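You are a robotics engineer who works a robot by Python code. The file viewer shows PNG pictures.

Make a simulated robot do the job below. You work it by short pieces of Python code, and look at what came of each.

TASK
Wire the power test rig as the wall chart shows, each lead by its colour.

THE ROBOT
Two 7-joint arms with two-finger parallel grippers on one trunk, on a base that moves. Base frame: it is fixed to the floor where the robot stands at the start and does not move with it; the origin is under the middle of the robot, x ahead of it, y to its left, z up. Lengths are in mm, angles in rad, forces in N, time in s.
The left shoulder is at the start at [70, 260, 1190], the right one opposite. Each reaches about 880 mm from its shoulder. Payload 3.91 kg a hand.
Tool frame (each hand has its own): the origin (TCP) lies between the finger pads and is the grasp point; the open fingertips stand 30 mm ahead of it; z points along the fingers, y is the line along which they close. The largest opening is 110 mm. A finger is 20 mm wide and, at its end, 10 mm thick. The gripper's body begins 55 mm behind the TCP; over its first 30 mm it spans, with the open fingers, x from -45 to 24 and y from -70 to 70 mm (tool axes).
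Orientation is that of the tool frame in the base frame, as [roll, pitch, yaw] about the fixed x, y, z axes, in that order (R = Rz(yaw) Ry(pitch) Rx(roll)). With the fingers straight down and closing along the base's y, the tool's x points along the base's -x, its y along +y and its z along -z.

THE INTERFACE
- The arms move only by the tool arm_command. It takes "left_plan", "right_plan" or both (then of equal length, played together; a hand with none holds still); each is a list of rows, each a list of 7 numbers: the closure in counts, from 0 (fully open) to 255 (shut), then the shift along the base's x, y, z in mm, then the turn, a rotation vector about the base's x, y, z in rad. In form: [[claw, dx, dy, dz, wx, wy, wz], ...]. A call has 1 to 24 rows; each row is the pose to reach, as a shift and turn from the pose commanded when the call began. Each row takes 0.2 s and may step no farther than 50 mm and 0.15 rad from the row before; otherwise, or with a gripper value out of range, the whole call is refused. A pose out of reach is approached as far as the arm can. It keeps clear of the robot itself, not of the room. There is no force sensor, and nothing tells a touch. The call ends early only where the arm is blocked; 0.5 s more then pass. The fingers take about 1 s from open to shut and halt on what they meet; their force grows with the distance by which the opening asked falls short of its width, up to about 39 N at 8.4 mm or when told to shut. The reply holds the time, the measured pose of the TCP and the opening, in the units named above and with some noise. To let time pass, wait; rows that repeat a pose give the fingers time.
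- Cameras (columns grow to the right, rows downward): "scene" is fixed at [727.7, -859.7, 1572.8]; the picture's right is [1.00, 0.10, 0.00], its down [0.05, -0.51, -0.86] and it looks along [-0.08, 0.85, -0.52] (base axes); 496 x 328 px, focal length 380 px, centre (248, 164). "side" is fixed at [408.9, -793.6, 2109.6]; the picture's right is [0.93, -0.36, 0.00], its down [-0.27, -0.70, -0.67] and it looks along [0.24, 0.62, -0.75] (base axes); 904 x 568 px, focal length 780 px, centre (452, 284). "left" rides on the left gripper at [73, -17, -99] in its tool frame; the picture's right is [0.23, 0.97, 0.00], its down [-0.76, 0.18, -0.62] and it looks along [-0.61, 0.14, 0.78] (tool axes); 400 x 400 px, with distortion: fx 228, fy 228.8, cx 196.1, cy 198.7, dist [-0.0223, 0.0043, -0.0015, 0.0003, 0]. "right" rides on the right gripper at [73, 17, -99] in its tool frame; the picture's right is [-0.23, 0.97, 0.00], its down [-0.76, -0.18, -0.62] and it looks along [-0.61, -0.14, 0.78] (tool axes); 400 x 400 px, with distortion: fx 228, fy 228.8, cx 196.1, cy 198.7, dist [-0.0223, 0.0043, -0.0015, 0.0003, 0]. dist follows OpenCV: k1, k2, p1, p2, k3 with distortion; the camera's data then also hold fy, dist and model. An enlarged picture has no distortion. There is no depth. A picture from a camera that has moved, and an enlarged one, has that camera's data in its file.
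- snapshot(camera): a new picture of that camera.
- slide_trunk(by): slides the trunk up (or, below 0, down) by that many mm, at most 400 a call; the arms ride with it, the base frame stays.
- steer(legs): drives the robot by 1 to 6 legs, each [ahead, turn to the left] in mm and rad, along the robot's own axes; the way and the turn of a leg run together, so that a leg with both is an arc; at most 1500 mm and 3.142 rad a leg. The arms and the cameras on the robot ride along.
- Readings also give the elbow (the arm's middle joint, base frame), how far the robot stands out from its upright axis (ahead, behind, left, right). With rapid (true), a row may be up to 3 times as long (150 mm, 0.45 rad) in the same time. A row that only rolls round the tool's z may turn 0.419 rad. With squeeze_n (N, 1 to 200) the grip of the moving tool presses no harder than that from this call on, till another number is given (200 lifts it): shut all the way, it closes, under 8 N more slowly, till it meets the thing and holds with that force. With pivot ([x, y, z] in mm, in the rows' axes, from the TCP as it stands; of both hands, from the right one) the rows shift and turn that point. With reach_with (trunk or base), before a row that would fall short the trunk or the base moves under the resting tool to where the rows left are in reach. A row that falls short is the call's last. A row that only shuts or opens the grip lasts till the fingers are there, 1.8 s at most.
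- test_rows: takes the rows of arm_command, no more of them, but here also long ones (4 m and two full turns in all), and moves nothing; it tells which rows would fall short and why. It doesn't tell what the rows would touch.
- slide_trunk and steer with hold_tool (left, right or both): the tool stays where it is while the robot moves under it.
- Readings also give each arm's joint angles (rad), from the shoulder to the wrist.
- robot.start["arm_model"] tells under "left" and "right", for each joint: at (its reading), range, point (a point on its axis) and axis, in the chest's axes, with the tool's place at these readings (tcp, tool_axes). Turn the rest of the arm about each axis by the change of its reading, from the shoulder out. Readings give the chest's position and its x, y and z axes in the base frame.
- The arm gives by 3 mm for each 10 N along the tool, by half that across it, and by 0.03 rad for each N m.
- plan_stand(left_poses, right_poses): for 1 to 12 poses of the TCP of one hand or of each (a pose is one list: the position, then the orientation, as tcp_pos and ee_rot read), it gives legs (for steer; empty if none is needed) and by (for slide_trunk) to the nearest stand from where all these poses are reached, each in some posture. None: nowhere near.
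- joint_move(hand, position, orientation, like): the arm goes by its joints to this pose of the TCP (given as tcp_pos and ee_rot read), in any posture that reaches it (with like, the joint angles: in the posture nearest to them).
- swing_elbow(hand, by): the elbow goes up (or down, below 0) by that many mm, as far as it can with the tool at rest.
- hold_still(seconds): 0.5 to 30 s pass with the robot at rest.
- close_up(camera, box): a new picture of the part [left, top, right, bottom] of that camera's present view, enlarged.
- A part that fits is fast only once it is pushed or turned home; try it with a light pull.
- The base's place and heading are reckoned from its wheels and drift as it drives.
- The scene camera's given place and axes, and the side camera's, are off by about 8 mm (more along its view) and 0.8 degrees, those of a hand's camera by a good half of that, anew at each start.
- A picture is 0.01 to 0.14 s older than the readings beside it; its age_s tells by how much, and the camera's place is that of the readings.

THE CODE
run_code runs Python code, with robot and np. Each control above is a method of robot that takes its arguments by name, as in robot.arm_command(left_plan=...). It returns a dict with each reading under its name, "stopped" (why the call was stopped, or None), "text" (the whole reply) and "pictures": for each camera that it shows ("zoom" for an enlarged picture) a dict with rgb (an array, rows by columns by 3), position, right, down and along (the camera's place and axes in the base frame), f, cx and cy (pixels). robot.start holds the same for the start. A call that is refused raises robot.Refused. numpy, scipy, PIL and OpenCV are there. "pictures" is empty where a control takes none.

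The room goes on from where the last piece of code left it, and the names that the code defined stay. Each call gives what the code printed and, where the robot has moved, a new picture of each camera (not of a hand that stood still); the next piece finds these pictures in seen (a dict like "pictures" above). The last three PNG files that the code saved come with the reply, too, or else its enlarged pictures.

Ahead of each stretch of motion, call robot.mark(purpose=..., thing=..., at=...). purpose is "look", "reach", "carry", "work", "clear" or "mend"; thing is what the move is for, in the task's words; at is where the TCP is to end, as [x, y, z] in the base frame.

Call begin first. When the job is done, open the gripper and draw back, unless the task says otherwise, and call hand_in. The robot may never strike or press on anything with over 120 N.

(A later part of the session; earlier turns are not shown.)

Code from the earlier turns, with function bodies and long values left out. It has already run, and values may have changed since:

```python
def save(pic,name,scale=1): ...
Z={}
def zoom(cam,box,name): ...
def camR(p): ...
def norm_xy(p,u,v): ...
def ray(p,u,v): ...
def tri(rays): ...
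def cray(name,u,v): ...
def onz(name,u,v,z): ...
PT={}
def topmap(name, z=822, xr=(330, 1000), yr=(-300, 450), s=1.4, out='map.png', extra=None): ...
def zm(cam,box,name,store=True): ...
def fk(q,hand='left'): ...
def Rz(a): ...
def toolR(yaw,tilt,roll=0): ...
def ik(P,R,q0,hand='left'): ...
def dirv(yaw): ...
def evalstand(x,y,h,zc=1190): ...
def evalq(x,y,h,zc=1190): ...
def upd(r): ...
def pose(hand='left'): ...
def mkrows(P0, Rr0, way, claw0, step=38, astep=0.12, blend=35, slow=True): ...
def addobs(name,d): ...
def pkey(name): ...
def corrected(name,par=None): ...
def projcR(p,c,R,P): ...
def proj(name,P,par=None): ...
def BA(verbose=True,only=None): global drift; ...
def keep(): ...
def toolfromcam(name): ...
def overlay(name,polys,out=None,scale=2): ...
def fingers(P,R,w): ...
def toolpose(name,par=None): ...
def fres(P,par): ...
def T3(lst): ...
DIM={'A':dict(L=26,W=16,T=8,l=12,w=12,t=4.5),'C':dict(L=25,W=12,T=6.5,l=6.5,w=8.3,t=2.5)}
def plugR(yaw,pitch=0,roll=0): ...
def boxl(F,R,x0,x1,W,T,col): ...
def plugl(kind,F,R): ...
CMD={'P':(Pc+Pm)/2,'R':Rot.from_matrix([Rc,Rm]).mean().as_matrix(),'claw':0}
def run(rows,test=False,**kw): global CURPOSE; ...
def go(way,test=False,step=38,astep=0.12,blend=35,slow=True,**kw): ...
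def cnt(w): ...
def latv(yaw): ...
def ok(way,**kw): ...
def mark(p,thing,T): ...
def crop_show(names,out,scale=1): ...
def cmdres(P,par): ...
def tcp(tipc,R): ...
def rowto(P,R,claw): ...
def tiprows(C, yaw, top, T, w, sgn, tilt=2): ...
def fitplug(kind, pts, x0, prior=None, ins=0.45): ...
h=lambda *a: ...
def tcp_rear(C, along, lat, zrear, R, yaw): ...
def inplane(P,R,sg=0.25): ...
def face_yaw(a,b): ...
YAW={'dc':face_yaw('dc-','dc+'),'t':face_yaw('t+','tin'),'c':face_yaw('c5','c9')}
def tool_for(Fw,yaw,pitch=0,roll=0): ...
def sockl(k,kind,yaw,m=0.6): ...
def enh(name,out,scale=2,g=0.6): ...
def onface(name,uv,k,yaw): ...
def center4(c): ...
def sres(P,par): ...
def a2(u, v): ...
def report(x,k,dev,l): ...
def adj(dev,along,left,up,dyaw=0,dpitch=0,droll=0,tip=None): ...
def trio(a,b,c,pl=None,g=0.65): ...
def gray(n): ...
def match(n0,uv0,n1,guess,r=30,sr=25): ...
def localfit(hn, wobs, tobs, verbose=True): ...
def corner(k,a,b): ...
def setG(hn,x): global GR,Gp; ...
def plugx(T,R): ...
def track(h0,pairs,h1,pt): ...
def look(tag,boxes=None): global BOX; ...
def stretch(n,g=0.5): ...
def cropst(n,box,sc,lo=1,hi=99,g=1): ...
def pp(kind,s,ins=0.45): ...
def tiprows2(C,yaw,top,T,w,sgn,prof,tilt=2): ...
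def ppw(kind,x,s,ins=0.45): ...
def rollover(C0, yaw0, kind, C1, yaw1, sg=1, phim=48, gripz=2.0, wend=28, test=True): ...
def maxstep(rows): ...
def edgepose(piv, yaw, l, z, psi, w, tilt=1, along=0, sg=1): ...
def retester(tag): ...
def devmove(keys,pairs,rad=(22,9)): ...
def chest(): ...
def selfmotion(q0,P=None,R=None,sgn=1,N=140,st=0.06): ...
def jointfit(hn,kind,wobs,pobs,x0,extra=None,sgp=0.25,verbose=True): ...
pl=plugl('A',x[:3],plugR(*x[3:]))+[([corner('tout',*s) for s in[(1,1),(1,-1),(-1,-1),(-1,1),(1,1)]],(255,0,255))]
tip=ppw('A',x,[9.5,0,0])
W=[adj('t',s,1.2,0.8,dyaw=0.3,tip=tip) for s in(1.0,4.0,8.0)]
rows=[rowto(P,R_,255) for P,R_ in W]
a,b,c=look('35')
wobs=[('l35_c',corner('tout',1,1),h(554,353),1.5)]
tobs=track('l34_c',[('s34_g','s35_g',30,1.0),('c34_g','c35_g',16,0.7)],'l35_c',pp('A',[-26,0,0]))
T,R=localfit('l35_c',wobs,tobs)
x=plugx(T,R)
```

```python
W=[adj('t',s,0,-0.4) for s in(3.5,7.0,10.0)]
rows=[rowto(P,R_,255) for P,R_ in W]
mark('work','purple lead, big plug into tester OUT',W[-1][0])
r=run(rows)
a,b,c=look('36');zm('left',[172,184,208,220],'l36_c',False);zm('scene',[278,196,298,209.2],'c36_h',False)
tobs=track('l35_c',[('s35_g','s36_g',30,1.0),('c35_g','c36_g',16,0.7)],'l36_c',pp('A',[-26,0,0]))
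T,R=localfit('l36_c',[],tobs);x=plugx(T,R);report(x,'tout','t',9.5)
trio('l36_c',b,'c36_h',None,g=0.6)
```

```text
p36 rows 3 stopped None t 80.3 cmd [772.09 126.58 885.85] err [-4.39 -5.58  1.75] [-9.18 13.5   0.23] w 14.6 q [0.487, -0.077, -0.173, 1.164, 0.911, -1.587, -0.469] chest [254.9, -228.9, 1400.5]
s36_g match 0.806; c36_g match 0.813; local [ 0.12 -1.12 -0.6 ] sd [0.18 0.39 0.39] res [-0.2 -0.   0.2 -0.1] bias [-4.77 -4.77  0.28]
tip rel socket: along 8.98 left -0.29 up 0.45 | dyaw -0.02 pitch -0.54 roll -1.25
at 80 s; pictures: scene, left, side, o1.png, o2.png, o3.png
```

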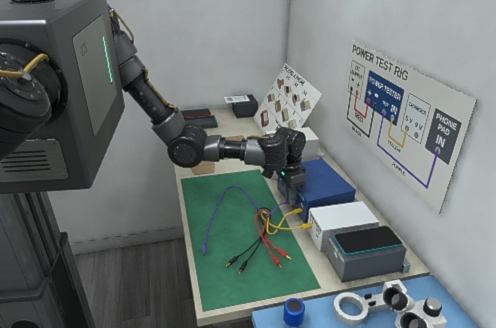

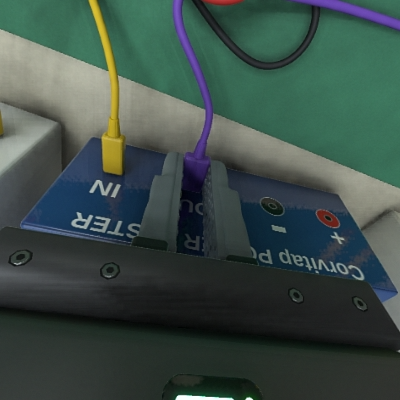

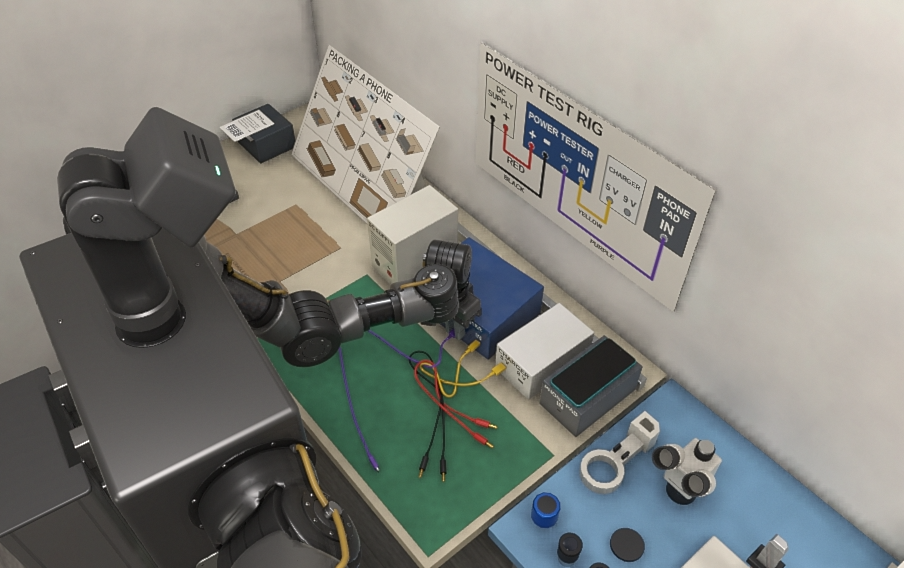

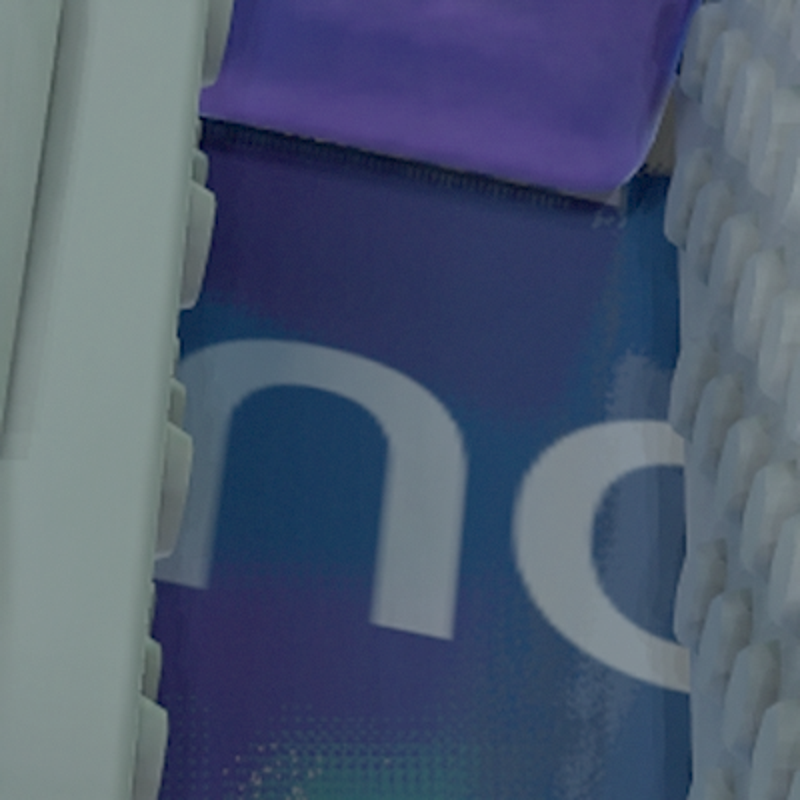

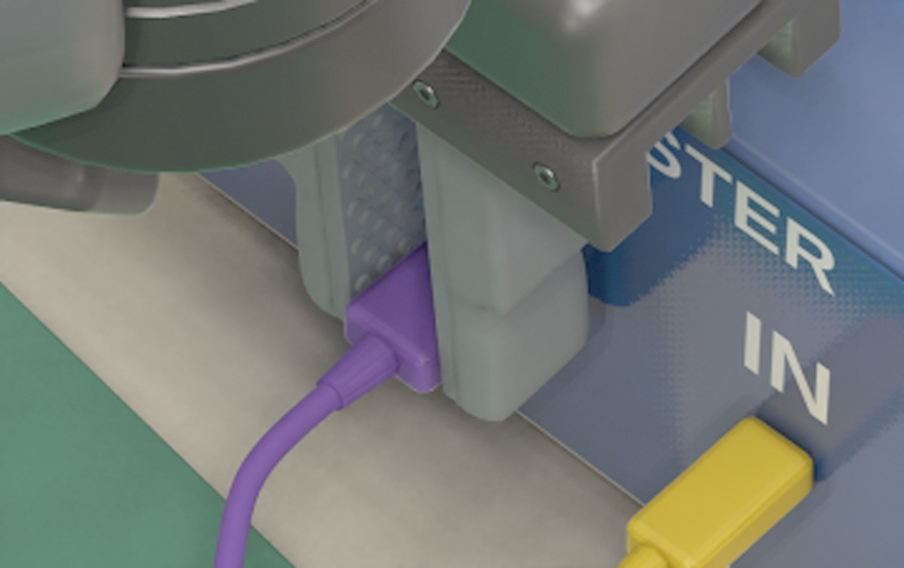

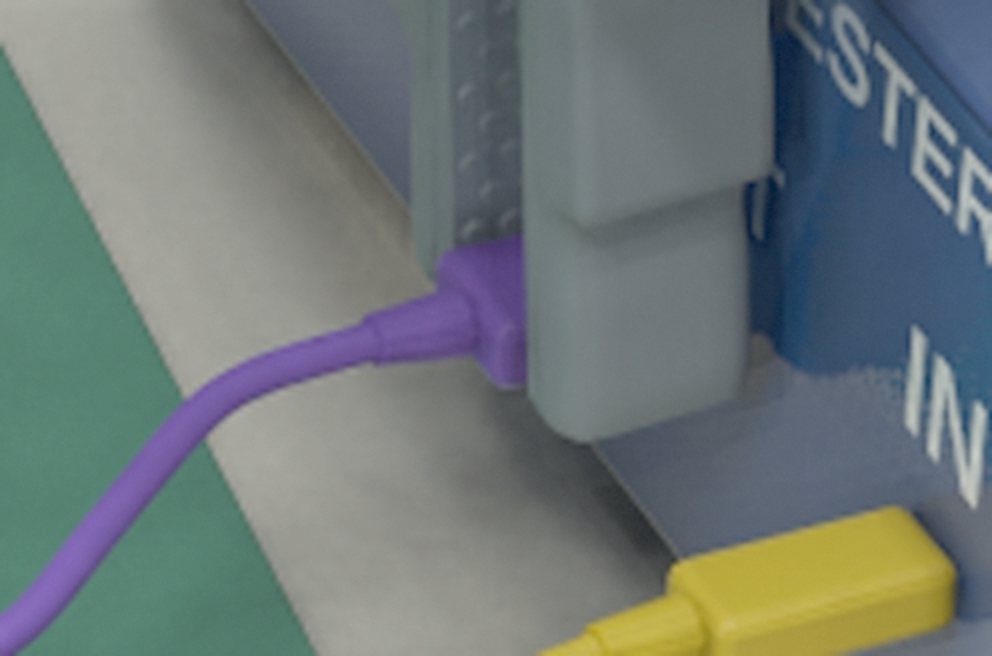

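```python
W=[adj('t',1.3,0,-0.2)]
rows=[rowto(P,R_,255) for P,R_ in W]
mark('work','purple lead, big plug into tester OUT',W[-1][0])
r=run(rows)
a,b,c=look('37');zm('left',[172,184,208,220],'l37_c',False);zm('scene',[278,196,298,209.2],'c37_h',False)
tobs=track('l36_c',[('s36_g','s37_g',30,1.0),('c36_g','c37_g',16,0.7)],'l37_c',pp('A',[-26,0,0]))
T,R=localfit('l37_c',[],tobs);x=plugx(T,R);report(x,'tout','t',9.5)
print(match('l36_c',h(410,625),'l37_c',h(410,625),r=25)[0]-h(410,625), match('s36_g',np.array([785,360.]),'s37_g',np.array([785,360.]),r=45)[0]-[785,360])
trio('l37_c',b,'c37_h',None,g=0.6)
```

```text
p37 rows 1 stopped None t 80.8 cmd [773.26 127.15 885.65] err [-5.46 -6.15  1.95] [-5.2  16.64  1.62] w 14.6 q [0.489, -0.079, -0.171, 1.159, 0.909, -1.585, -0.468] chest [253.7, -229.8, 1399.8]
s37_g match 0.993; c37_g match 0.990; local [ 0.22 -1.05 -0.59] sd [0.18 0.39 0.39] res [-0.1 -0.1  0.   0. ] bias [-5.84 -5.33  0.45]
tip rel socket: along 9.07 left -0.28 up 0.40 | dyaw 0.03 pitch -0.57 roll -1.24
[ 0.9  -0.68] [ 0.03 -0.05]
at 81 s; pictures: scene, side, o1.png, o2.png, o3.png
```

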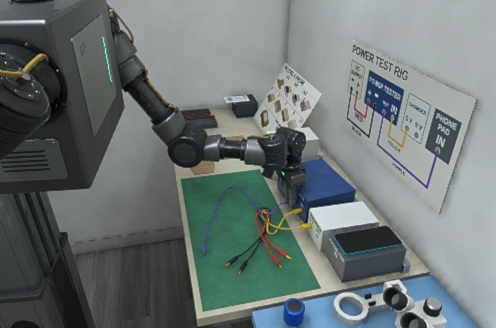

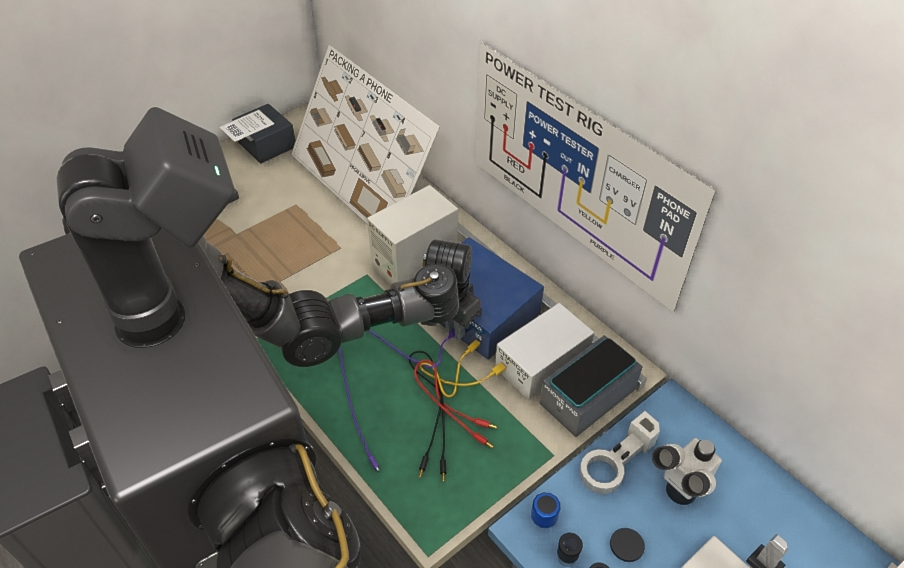

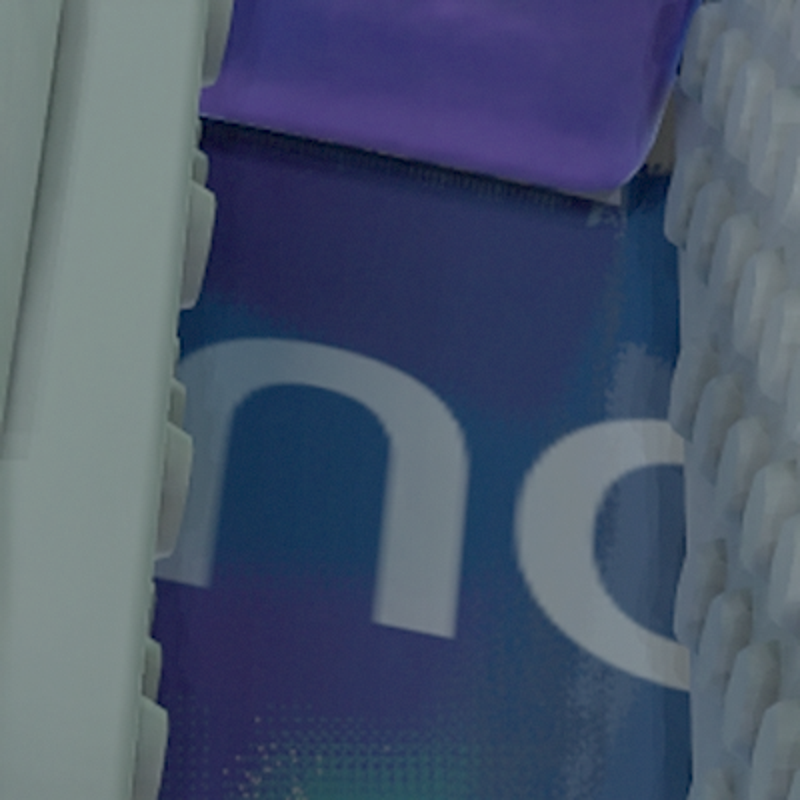

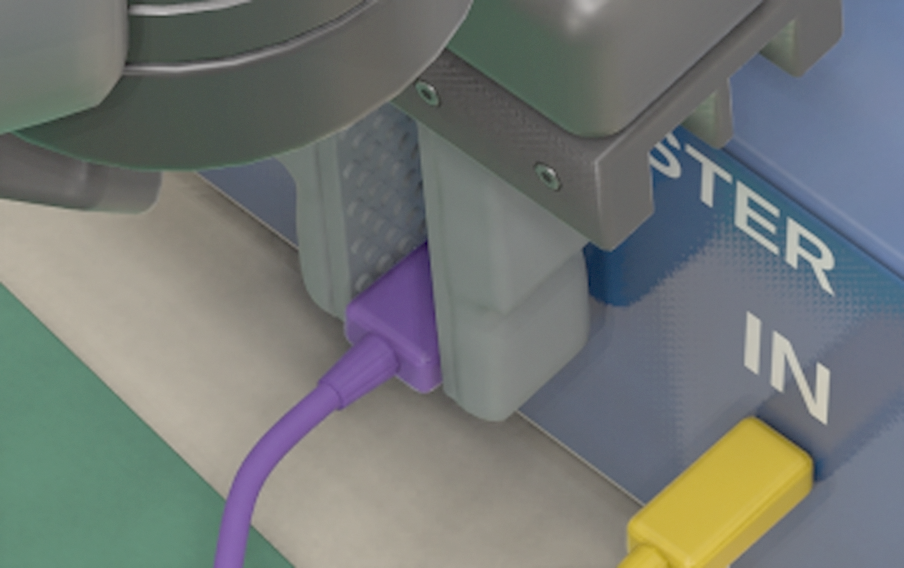

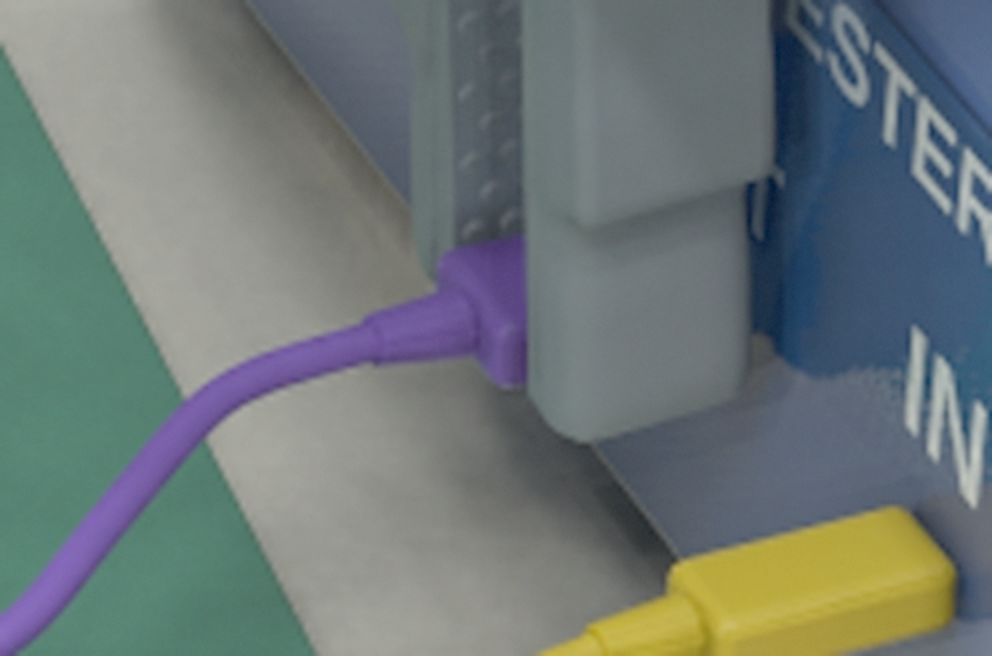

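```python
W=[adj('t',-5,0,0),adj('t',-10,0,0.2)]
rows=[rowto(P,R_,255) for P,R_ in W]
mark('work','purple lead, light pull on the big plug',W[-1][0])
r=run(rows)
a,b,c=look('38');zm('left',[172,184,208,220],'l38_c',False);zm('scene',[278,196,298,209.2],'c38_h',False)
tobs=track('l37_c',[('s37_g','s38_g',30,1.0),('c37_g','c38_g',16,0.7)],'l38_c',pp('A',[-26,0,0]))
T,R=localfit('l38_c',[],tobs);x=plugx(T,R);report(x,'tout','t',9.5)
print(match('l37_c',h(410,625),'l38_c',h(410,625),r=25)[0]-h(410,625))
trio('l38_c',b,'c38_h',None,g=0.6)
```

```text
p38 rows 2 stopped None t 81.4 cmd [764.3  122.71 885.85] err [ 3.   -1.91  1.35] [ 2.98 -1.63  0.56] w 14.6 q [0.466, -0.07, -0.192, 1.204, 0.925, -1.588, -0.468] chest [258.8, -227.6, 1400.3]
s38_g match 0.984; c38_g match 0.978; local [ 2.1  -0.78  0.23] sd [0.18 0.39 0.39] res [-0.4  0.1  0.2 -0.1] bias [ 2.61 -1.   -0.18]
tip rel socket: along 9.08 left -0.16 up 0.45 | dyaw 0.00 pitch 0.53 roll -1.20
[-1.39  5.88]
at 81 s; pictures: scene, right, side, o1.png, o2.png, o3.png
```

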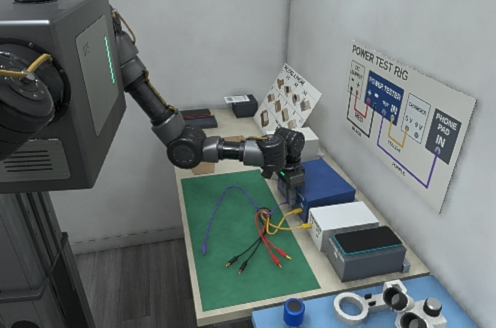

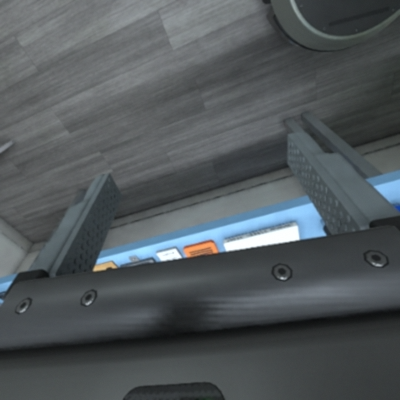

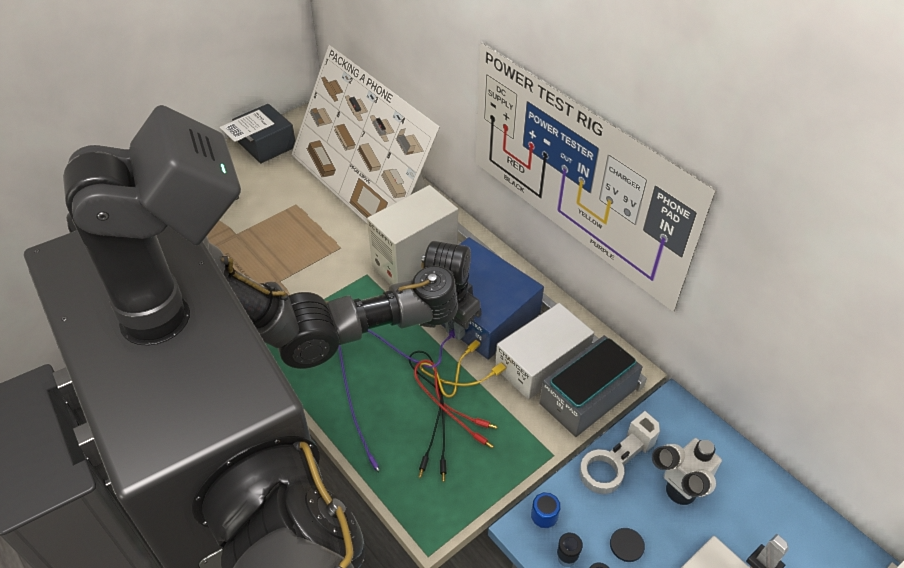

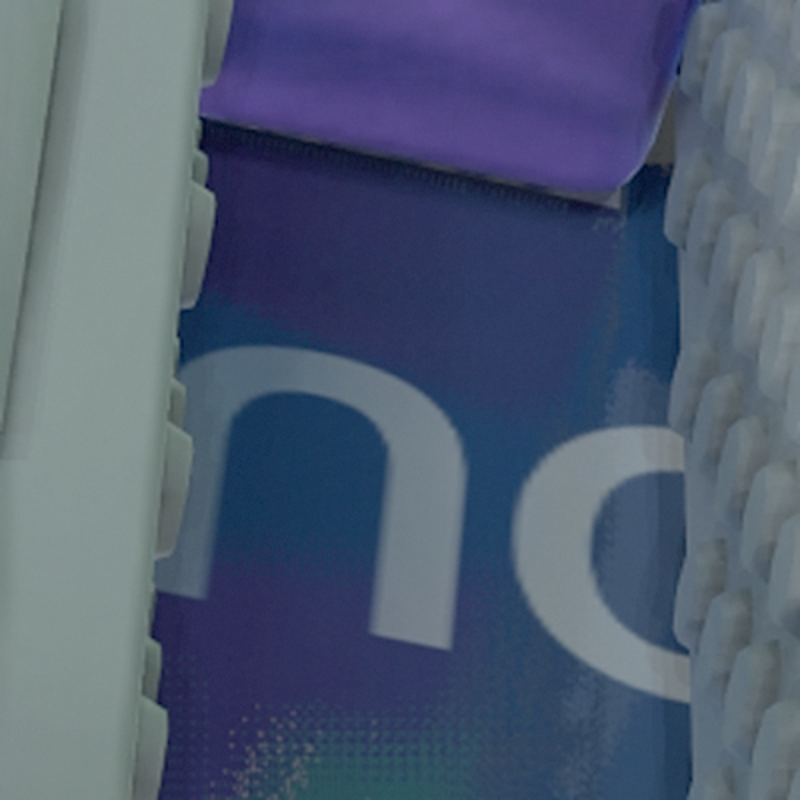

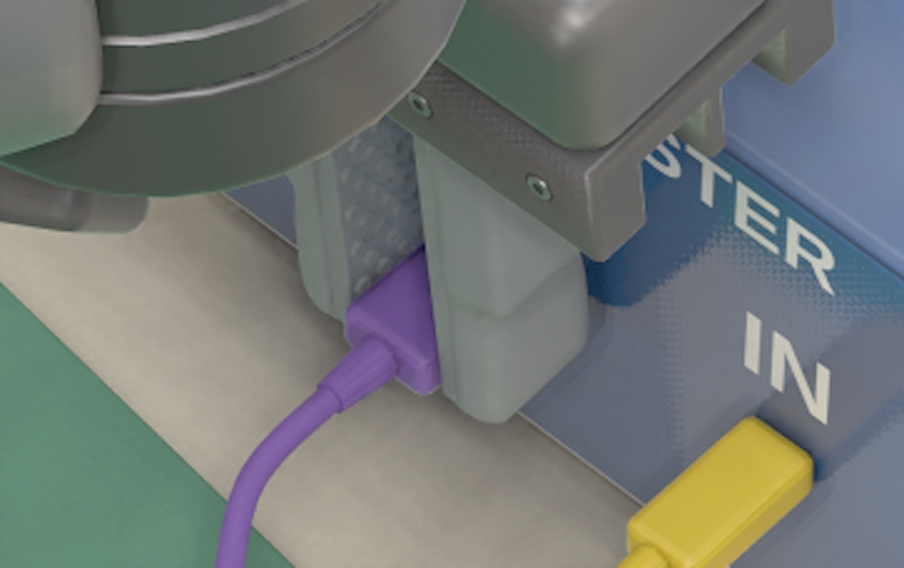

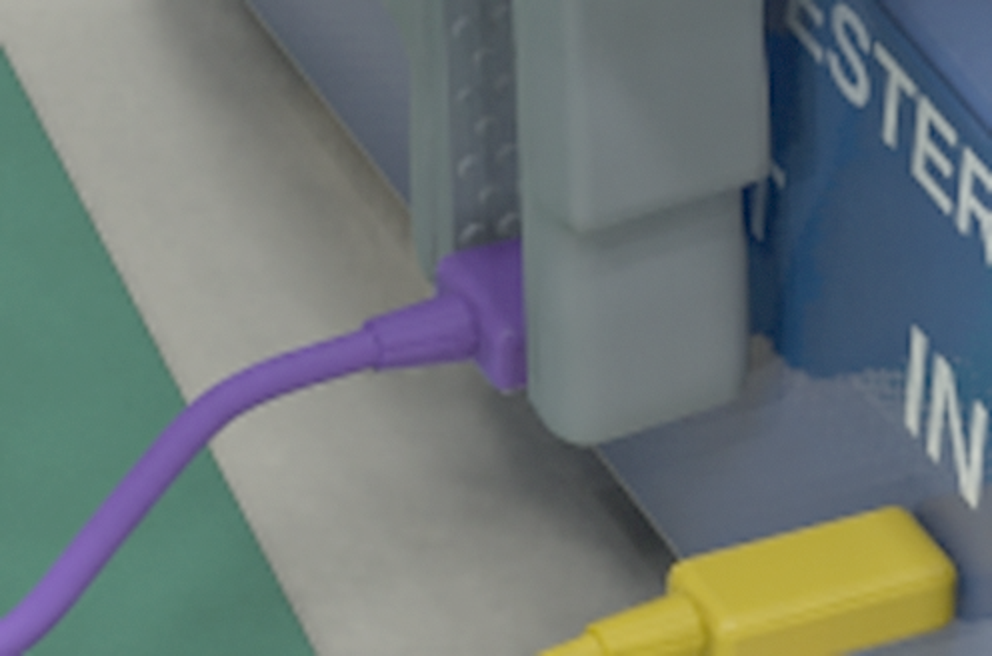

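```python
zm('side',[385,330,525,418],'s38_k',False);zm('scene',[236,196,306,242],'c38_k',False);zm('side',[350,385,520,492],'s38_m',False)
enh('s38_k','o1',1,0.7);enh('c38_k','o2',2,0.7);enh('s38_m','o3',1,0.7)
```

```text
at 81 s; pictures: o1.png, o2.png, o3.png
```

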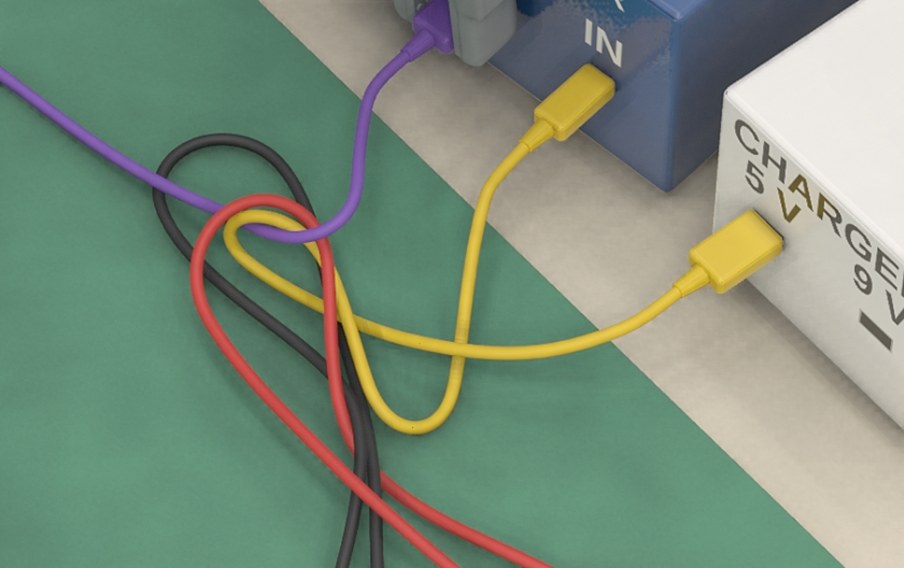

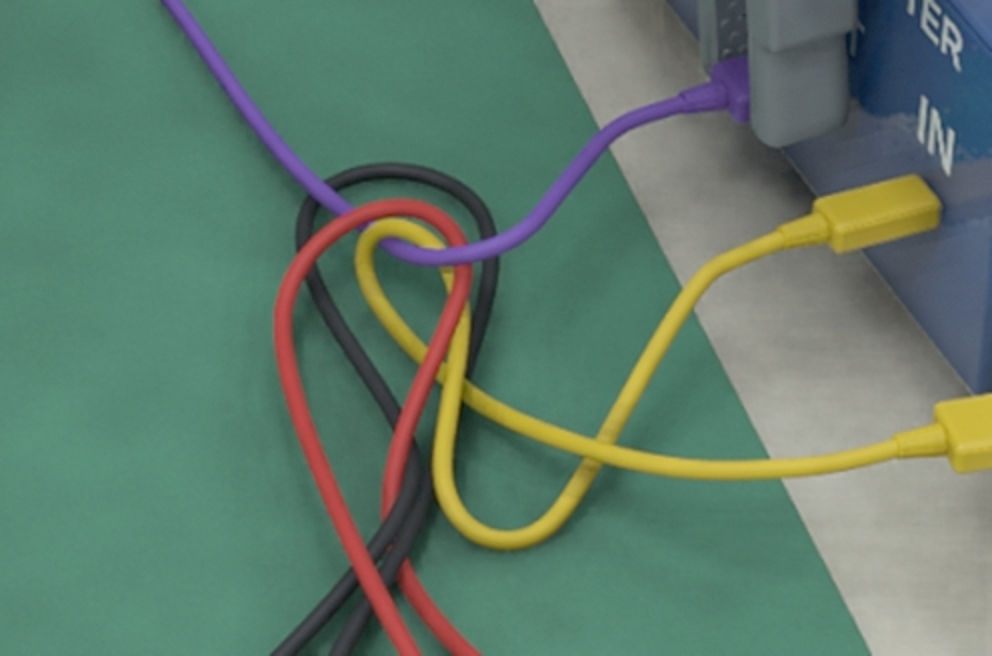

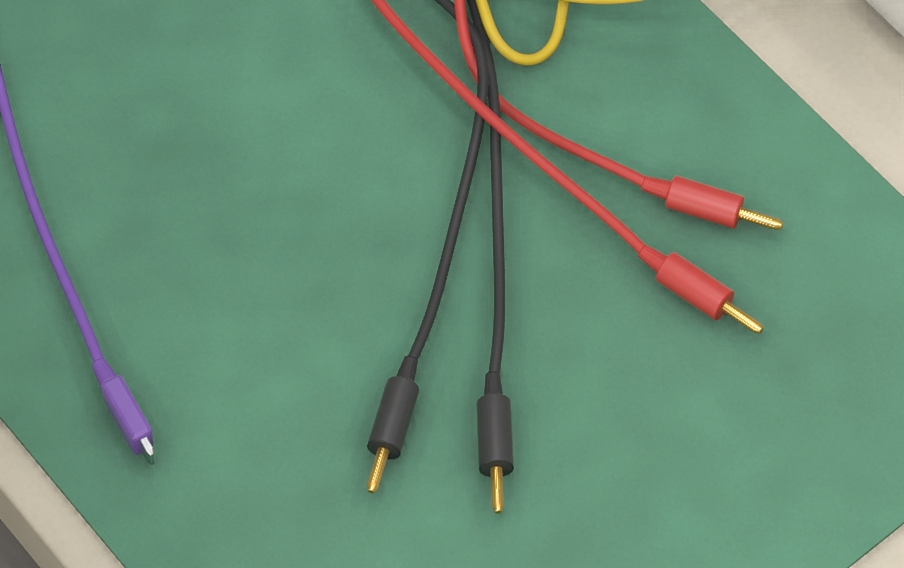

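```python
zm('side',[462,412,518,452],'s38_r',False);zm('scene',[262,244,298,272],'c38_r',False);zm('side',[410,370,466,420],'s38_x',False)
enh('s38_r','o1',1,0.7);enh('c38_r','o2',2,0.7);enh('s38_x','o3',1,0.55)
print(Z['s38_r']['rgb'].shape,Z['c38_r']['rgb'].shape)
```

```text
(568, 904, 3) (328, 496, 3)
at 81 s; pictures: o1.png, o2.png, o3.png
```

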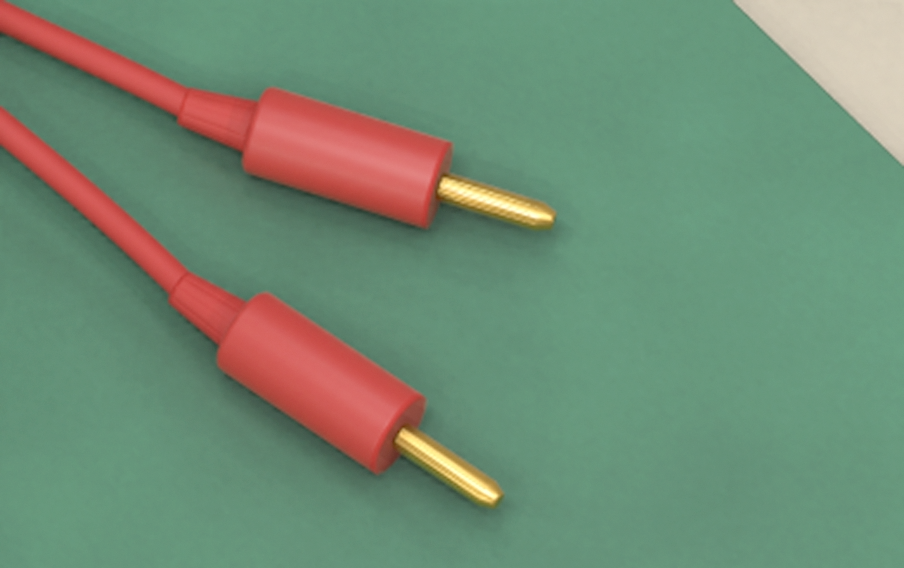

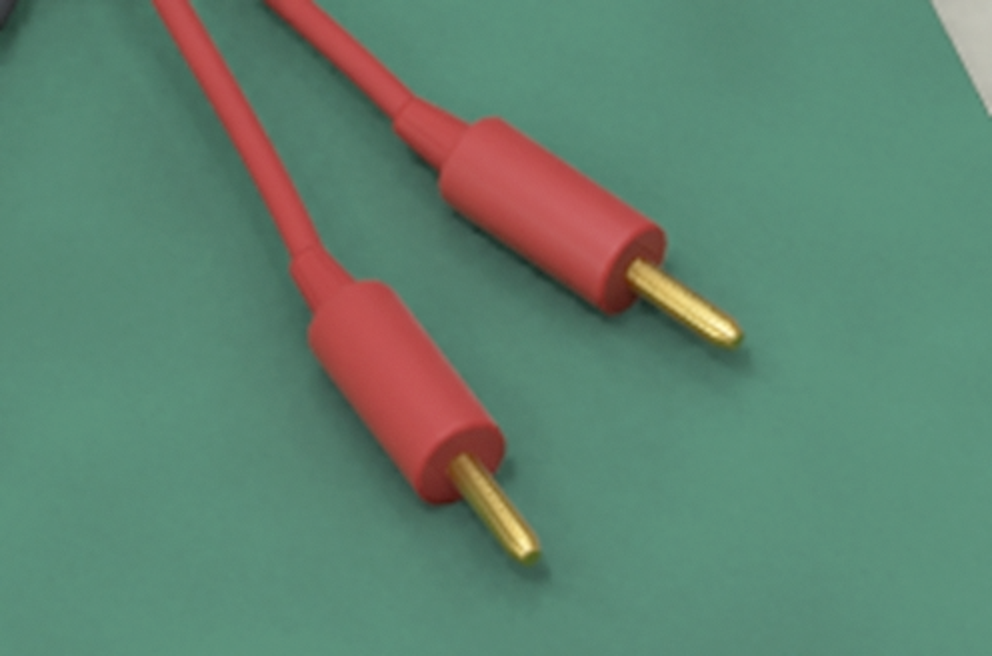

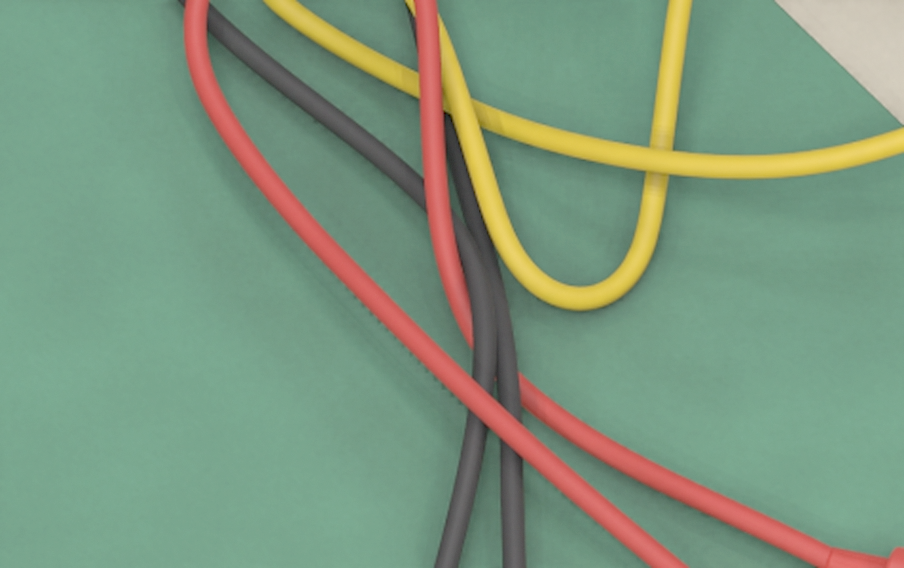

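```python
def tri2(ns,nc,us,uc):
    P,e=T3([(ns,*us),(nc,*h(*uc))]);return P,e
res={}
for nm,pts in {'rd2':[((499,498),(530,556)),((399,433),(461,463)),((180,286),(305,258))],'rd1':[((553,218),(738,341)),((440,184),(634,268)),((184,106),(405,113))]}.items():
    Ps=[]
    for us,uc in pts:
        P,e=tri2('s38_r','c38_r',us,uc);Ps.append(P);print(nm,P,e)
    d=Ps[0]-Ps[2];print('yaw',np.degrees(np.arctan2(d[1],d[0])),'pitch',np.degrees(np.arcsin(d[2]/np.linalg.norm(d))),'pin',np.linalg.norm(Ps[0]-Ps[1]),'body+cone',np.linalg.norm(Ps[1]-Ps[2]))
    res[nm]=Ps
# diameter
o,d1=cray('s38_r',423,398);o,d2=cray('s38_r',376,472);print('dia',np.linalg.norm(d1-d2)*np.linalg.norm(res['rd2'][1]-o))
o,d1=cray('s38_r',457,452);o,d2=cray('s38_r',443,475);print('pin dia',np.linalg.norm(d1-d2)*np.linalg.norm(res['rd2'][1]-o))
for uv in[(243,325),(258,127)]: print(onz('s38_r',*uv,826.5))
# cable lengths
def clen(name,pts,z=824): 
    P=np.array([onz(name,*p,z) for p in pts]);return np.linalg.norm(np.diff(P,axis=0),axis=1).sum(),P
for nm,uv in {'B':(330,375),'A':(358,470),'purple-red':(320,235),'purple-bk1':(160,185),'yel-bk2':(340,315),'bkloop':(220,140)}.items(): print(nm,onz('s38_k',*uv,826))
print('red mid',clen('s38_k',[(455,568),(355,480),(260,390),(205,310),(200,250),(225,210),(270,200),(310,220),(328,260),(333,370),(350,440),(390,490),(460,530),(545,568)])[0])
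print('blk mid',clen('s38_k',[(345,568),(360,440),(330,370),(205,270),(165,220),(162,175),(190,145),(230,140),(280,165),(305,205),(345,340),(372,430),(377,568)])[0])
print(onz('s38_k',455,568,824),onz('s38_k',545,568,824),onz('s38_k',345,568,824),onz('s38_k',377,568,824))
```

```text
rd2 [ 749.74 -131.52  827.29] [0.2 0.2]
rd2 [ 741.35 -117.83  826.9 ] [0.04 0.04]
rd2 [722.05 -88.18 828.08] [0.14 0.14]
yaw -57.41857688547773 pitch -0.8800189856628382 pin 16.055362161093687 body+cone 35.39984780890916
rd1 [772.77 -94.54 826.39] [0.06 0.06]
rd1 [760.41 -85.09 827.42] [0. 0.]
rd1 [732.67 -62.42 827.75] [0.05 0.05]
yaw -38.69627494036309 pitch -1.5163656638388985 pin 15.584193808438506 body+cone 35.83360964902104
dia 11.336838111079189
pin dia 3.4783856656090606
[728.22 -95.56 826.5 ]
[741.13 -68.09 826.5 ]
B [694.48  28.73 826.  ]
A [690.98  -6.24 826.  ]
purple-red [708.94  78.9  826.  ]
purple-bk1 [668.27 114.15 826.  ]
yel-bk2 [704.71  48.46 826.  ]
bkloop [691.51 124.33 826.  ]
red mid 346.7791906893098
blk mid 364.10283621608903
[706.8  -46.97 824.  ] [731.75 -56.09 824.  ] [676.3  -35.84 824.  ] [685.17 -39.08 824.  ]
at 81 s; pictures: none, as the robot has not moved
```

```python
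DIM['B']={'L':26,'W':12,'T':12,'l':16,'w':4,'t':4}
def rows_for(way,P0=None,R0_=None,c0=None,**kw):
    return mkrows(CMD['P'] if P0 is None else P0,CMD['R'] if R0_ is None else R0_,way,CMD['claw'] if c0 is None else c0,**kw)
def longtest(poses):
    rows=[rowto(P,R_,c) for P,R_,c in poses];t=robot.test_rows(left_plan=rows);print(t['text'])
F2=res['rd2'][1];y2=-57.4;TI=27
Rg=toolR(y2,TI);Pg=tcp_rear(F2,-12,0,821.0+1.0,Rg,y2);print(Pg)
Pn,Rn=adj('t',2.7,0,0)
Pup=Pn+np.array([0,0,45])-12*dirv(26)
Rd=toolR(YAW['dc'],TI);Pd=tcp(PT['dc+']-(12+16+14)*dirv(YAW['dc']),Rd)
way=[(Pn,Rn,200),(Pup,toolR(22,10),200),(np.array([735,20,945.]),toolR(-25,22),200),(Pg-55*Rg[:,2]*0+[0,0,45],Rg,200),(Pg,Rg,200),(Pg+[0,0,60],Rg,255),(np.array([650,60,940.]),toolR(-15,TI),255),(Pd+[0,0,25]-15*dirv(19),Rd,255),(Pd,Rd,255),(Pd+35*dirv(YAW['dc']),Rd,255)]
longtest(way)
print(Pd)
```

```text
[727.55 -95.85 852.77]
left hand would fall short: row 3, 4, 5, 6, 7, 8, 9, 10 (row 3: the arm would meet the robot's body; short by 4.0 mm and 0.035 rad; another posture of the arm reaches the last pose; with reach_with the robot looks for a place from which the rows are in reach)
[638.88 305.15 884.13]
at 81 s; pictures: scene, side
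```

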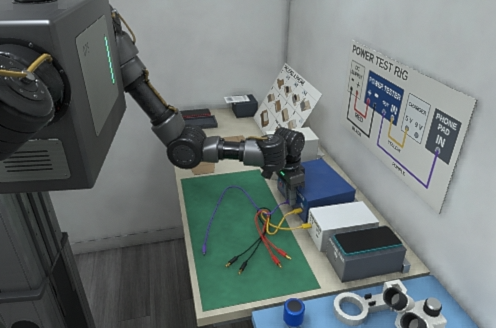

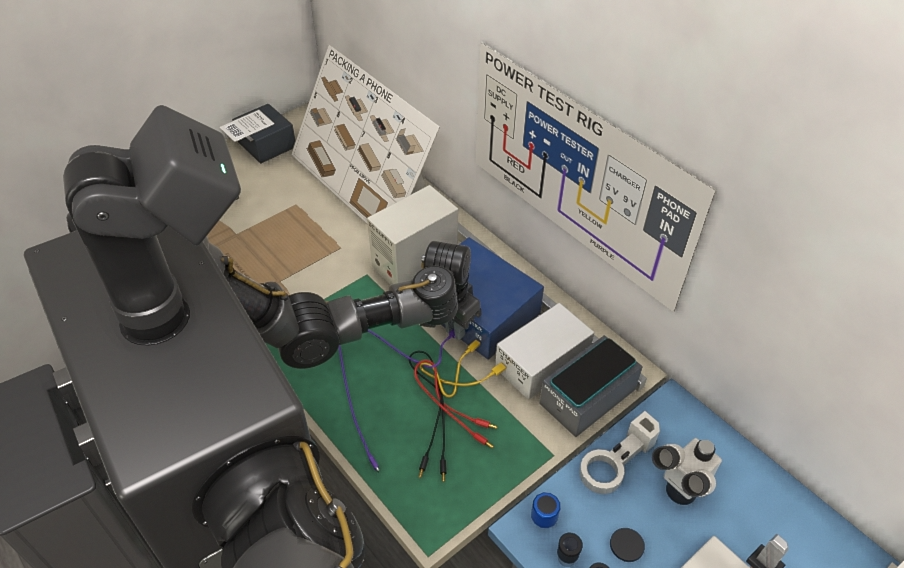

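```python
def lt(poses):
    rows=[rowto(P,R_,c) for P,R_,c in poses];t=robot.test_rows(left_plan=rows);return t['text'][:260]
tail=[(Pg+[0,0,45],Rg,200),(Pg,Rg,200),(Pg+[0,0,55],Rg,255),(np.array([660,60,915.]),toolR(-15,TI),255),(Pd+[0,0,15]-10*dirv(19),Rd,255),(Pd,Rd,255),(Pd+35*dirv(YAW['dc']),Rd,255)]
for up in[(22,10,45),(22,18,40),(15,25,40)]:
  for mid in[(-25,27,925),(-25,35,925),(-10,30,920),(-40,27,925)]:
    way=[(Pn,Rn,200),(Pn+[0,0,up[2]]-15*dirv(26),toolR(up[0],up[1]),200),(np.array([735,20,mid[2]]),toolR(mid[0],mid[1]),200)]+tail
    print(up,mid,lt(way))
```

```text
(22, 10, 45) (-25, 27, 925) every row is in reach
(22, 10, 45) (-25, 35, 925) every row is in reach
(22, 10, 45) (-10, 30, 920) every row is in reach
(22, 10, 45) (-40, 27, 925) left hand would fall short: row 3, 4, 5, 6, 7, 8, 9, 10 (row 3: the arm would meet the robot's body; short by 44.0 mm and 0.489 rad; another posture of the arm reaches the last pose; with reach_with the robot looks for a place from which the rows are in reach)
(22, 18, 40) (-25, 27, 925) every row is in reach
(22, 18, 40) (-25, 35, 925) every row is in reach
(22, 18, 40) (-10, 30, 920) every row is in reach
(22, 18, 40) (-40, 27, 925) every row is in reach
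(15, 25, 40) (-25, 27, 925) every row is in reach
(15, 25, 40) (-25, 35, 925) every row is in reach
(15, 25, 40) (-10, 30, 920) every row is in reach
(15, 25, 40) (-40, 27, 925) every row is in reach
at 81 s; pictures: scene, side
```

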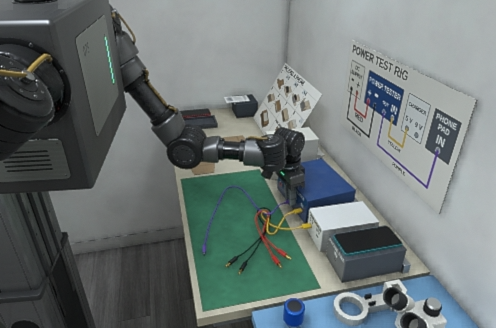

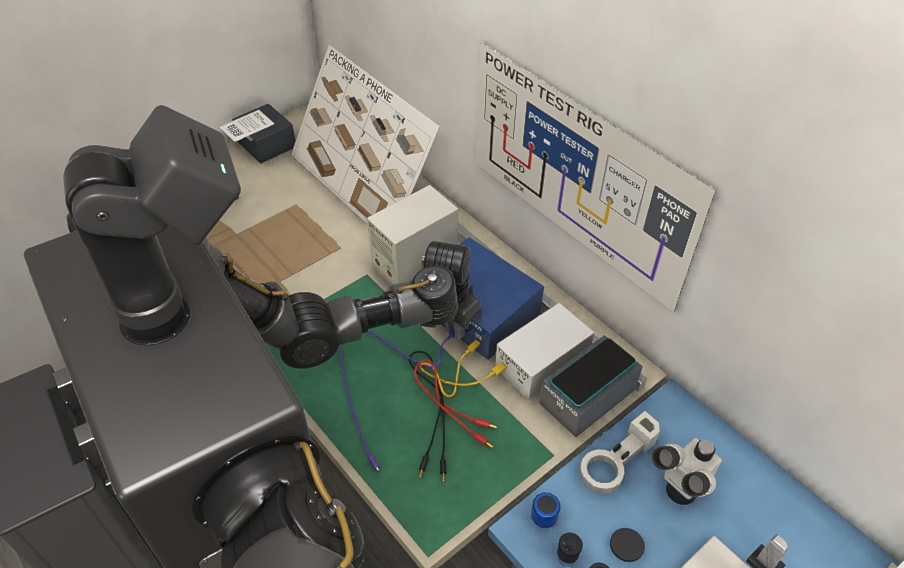

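```python
mark('clear','purple lead, big plug',Pn)
rows=[rowto(Pn,Rn,255),rowto(Pn,Rn,cnt(27))]
r=run(rows)
way=[(Pn+[0,0,20]-7*dirv(26),toolR(25,11),cnt(27)),(Pn+[0,0,42]-18*dirv(26),toolR(18,22),cnt(27)),(np.array([732,20,925.]),toolR(-22,29),cnt(25)),(Pg+[0,0,45],Rg,cnt(24)),(Pg,Rg,cnt(24))]
g=ok(way,blend=25);print(g)
if g:
    mark('reach','red lead, first plug',Pg)
    r=go(way,blend=25)
    zm('left',[150,150,250,250],'l40_a',False);zm('side',[455,405,525,455],'s40_p',False);zm('scene',[258,238,298,272],'c40_p',False)
    trio('l40_a','s40_p','c40_p')
```

```text
p39 rows 2 stopped None t 82.1 cmd [766.72 123.91 885.85] err [-0.32 -2.41 -0.45] [ 2.55 -2.98 -1.53] w 27.1 q [0.466, -0.072, -0.185, 1.201, 0.92, -1.581, -0.469] chest [259.1, -227.0, 1399.8]
True
p40 rows 17 stopped None t 87.6 cmd [727.55 -95.85 852.77] err [-0.95 -0.45  0.33] [ 2.65  0.01 -3.05] w 24.6 q [0.279, -0.077, -0.18, 1.306, -1.044, -1.133, 0.017] chest [258.8, -227.2, 1399.9]
at 88 s; pictures: scene, left, side, o1.png, o2.png, o3.png
```

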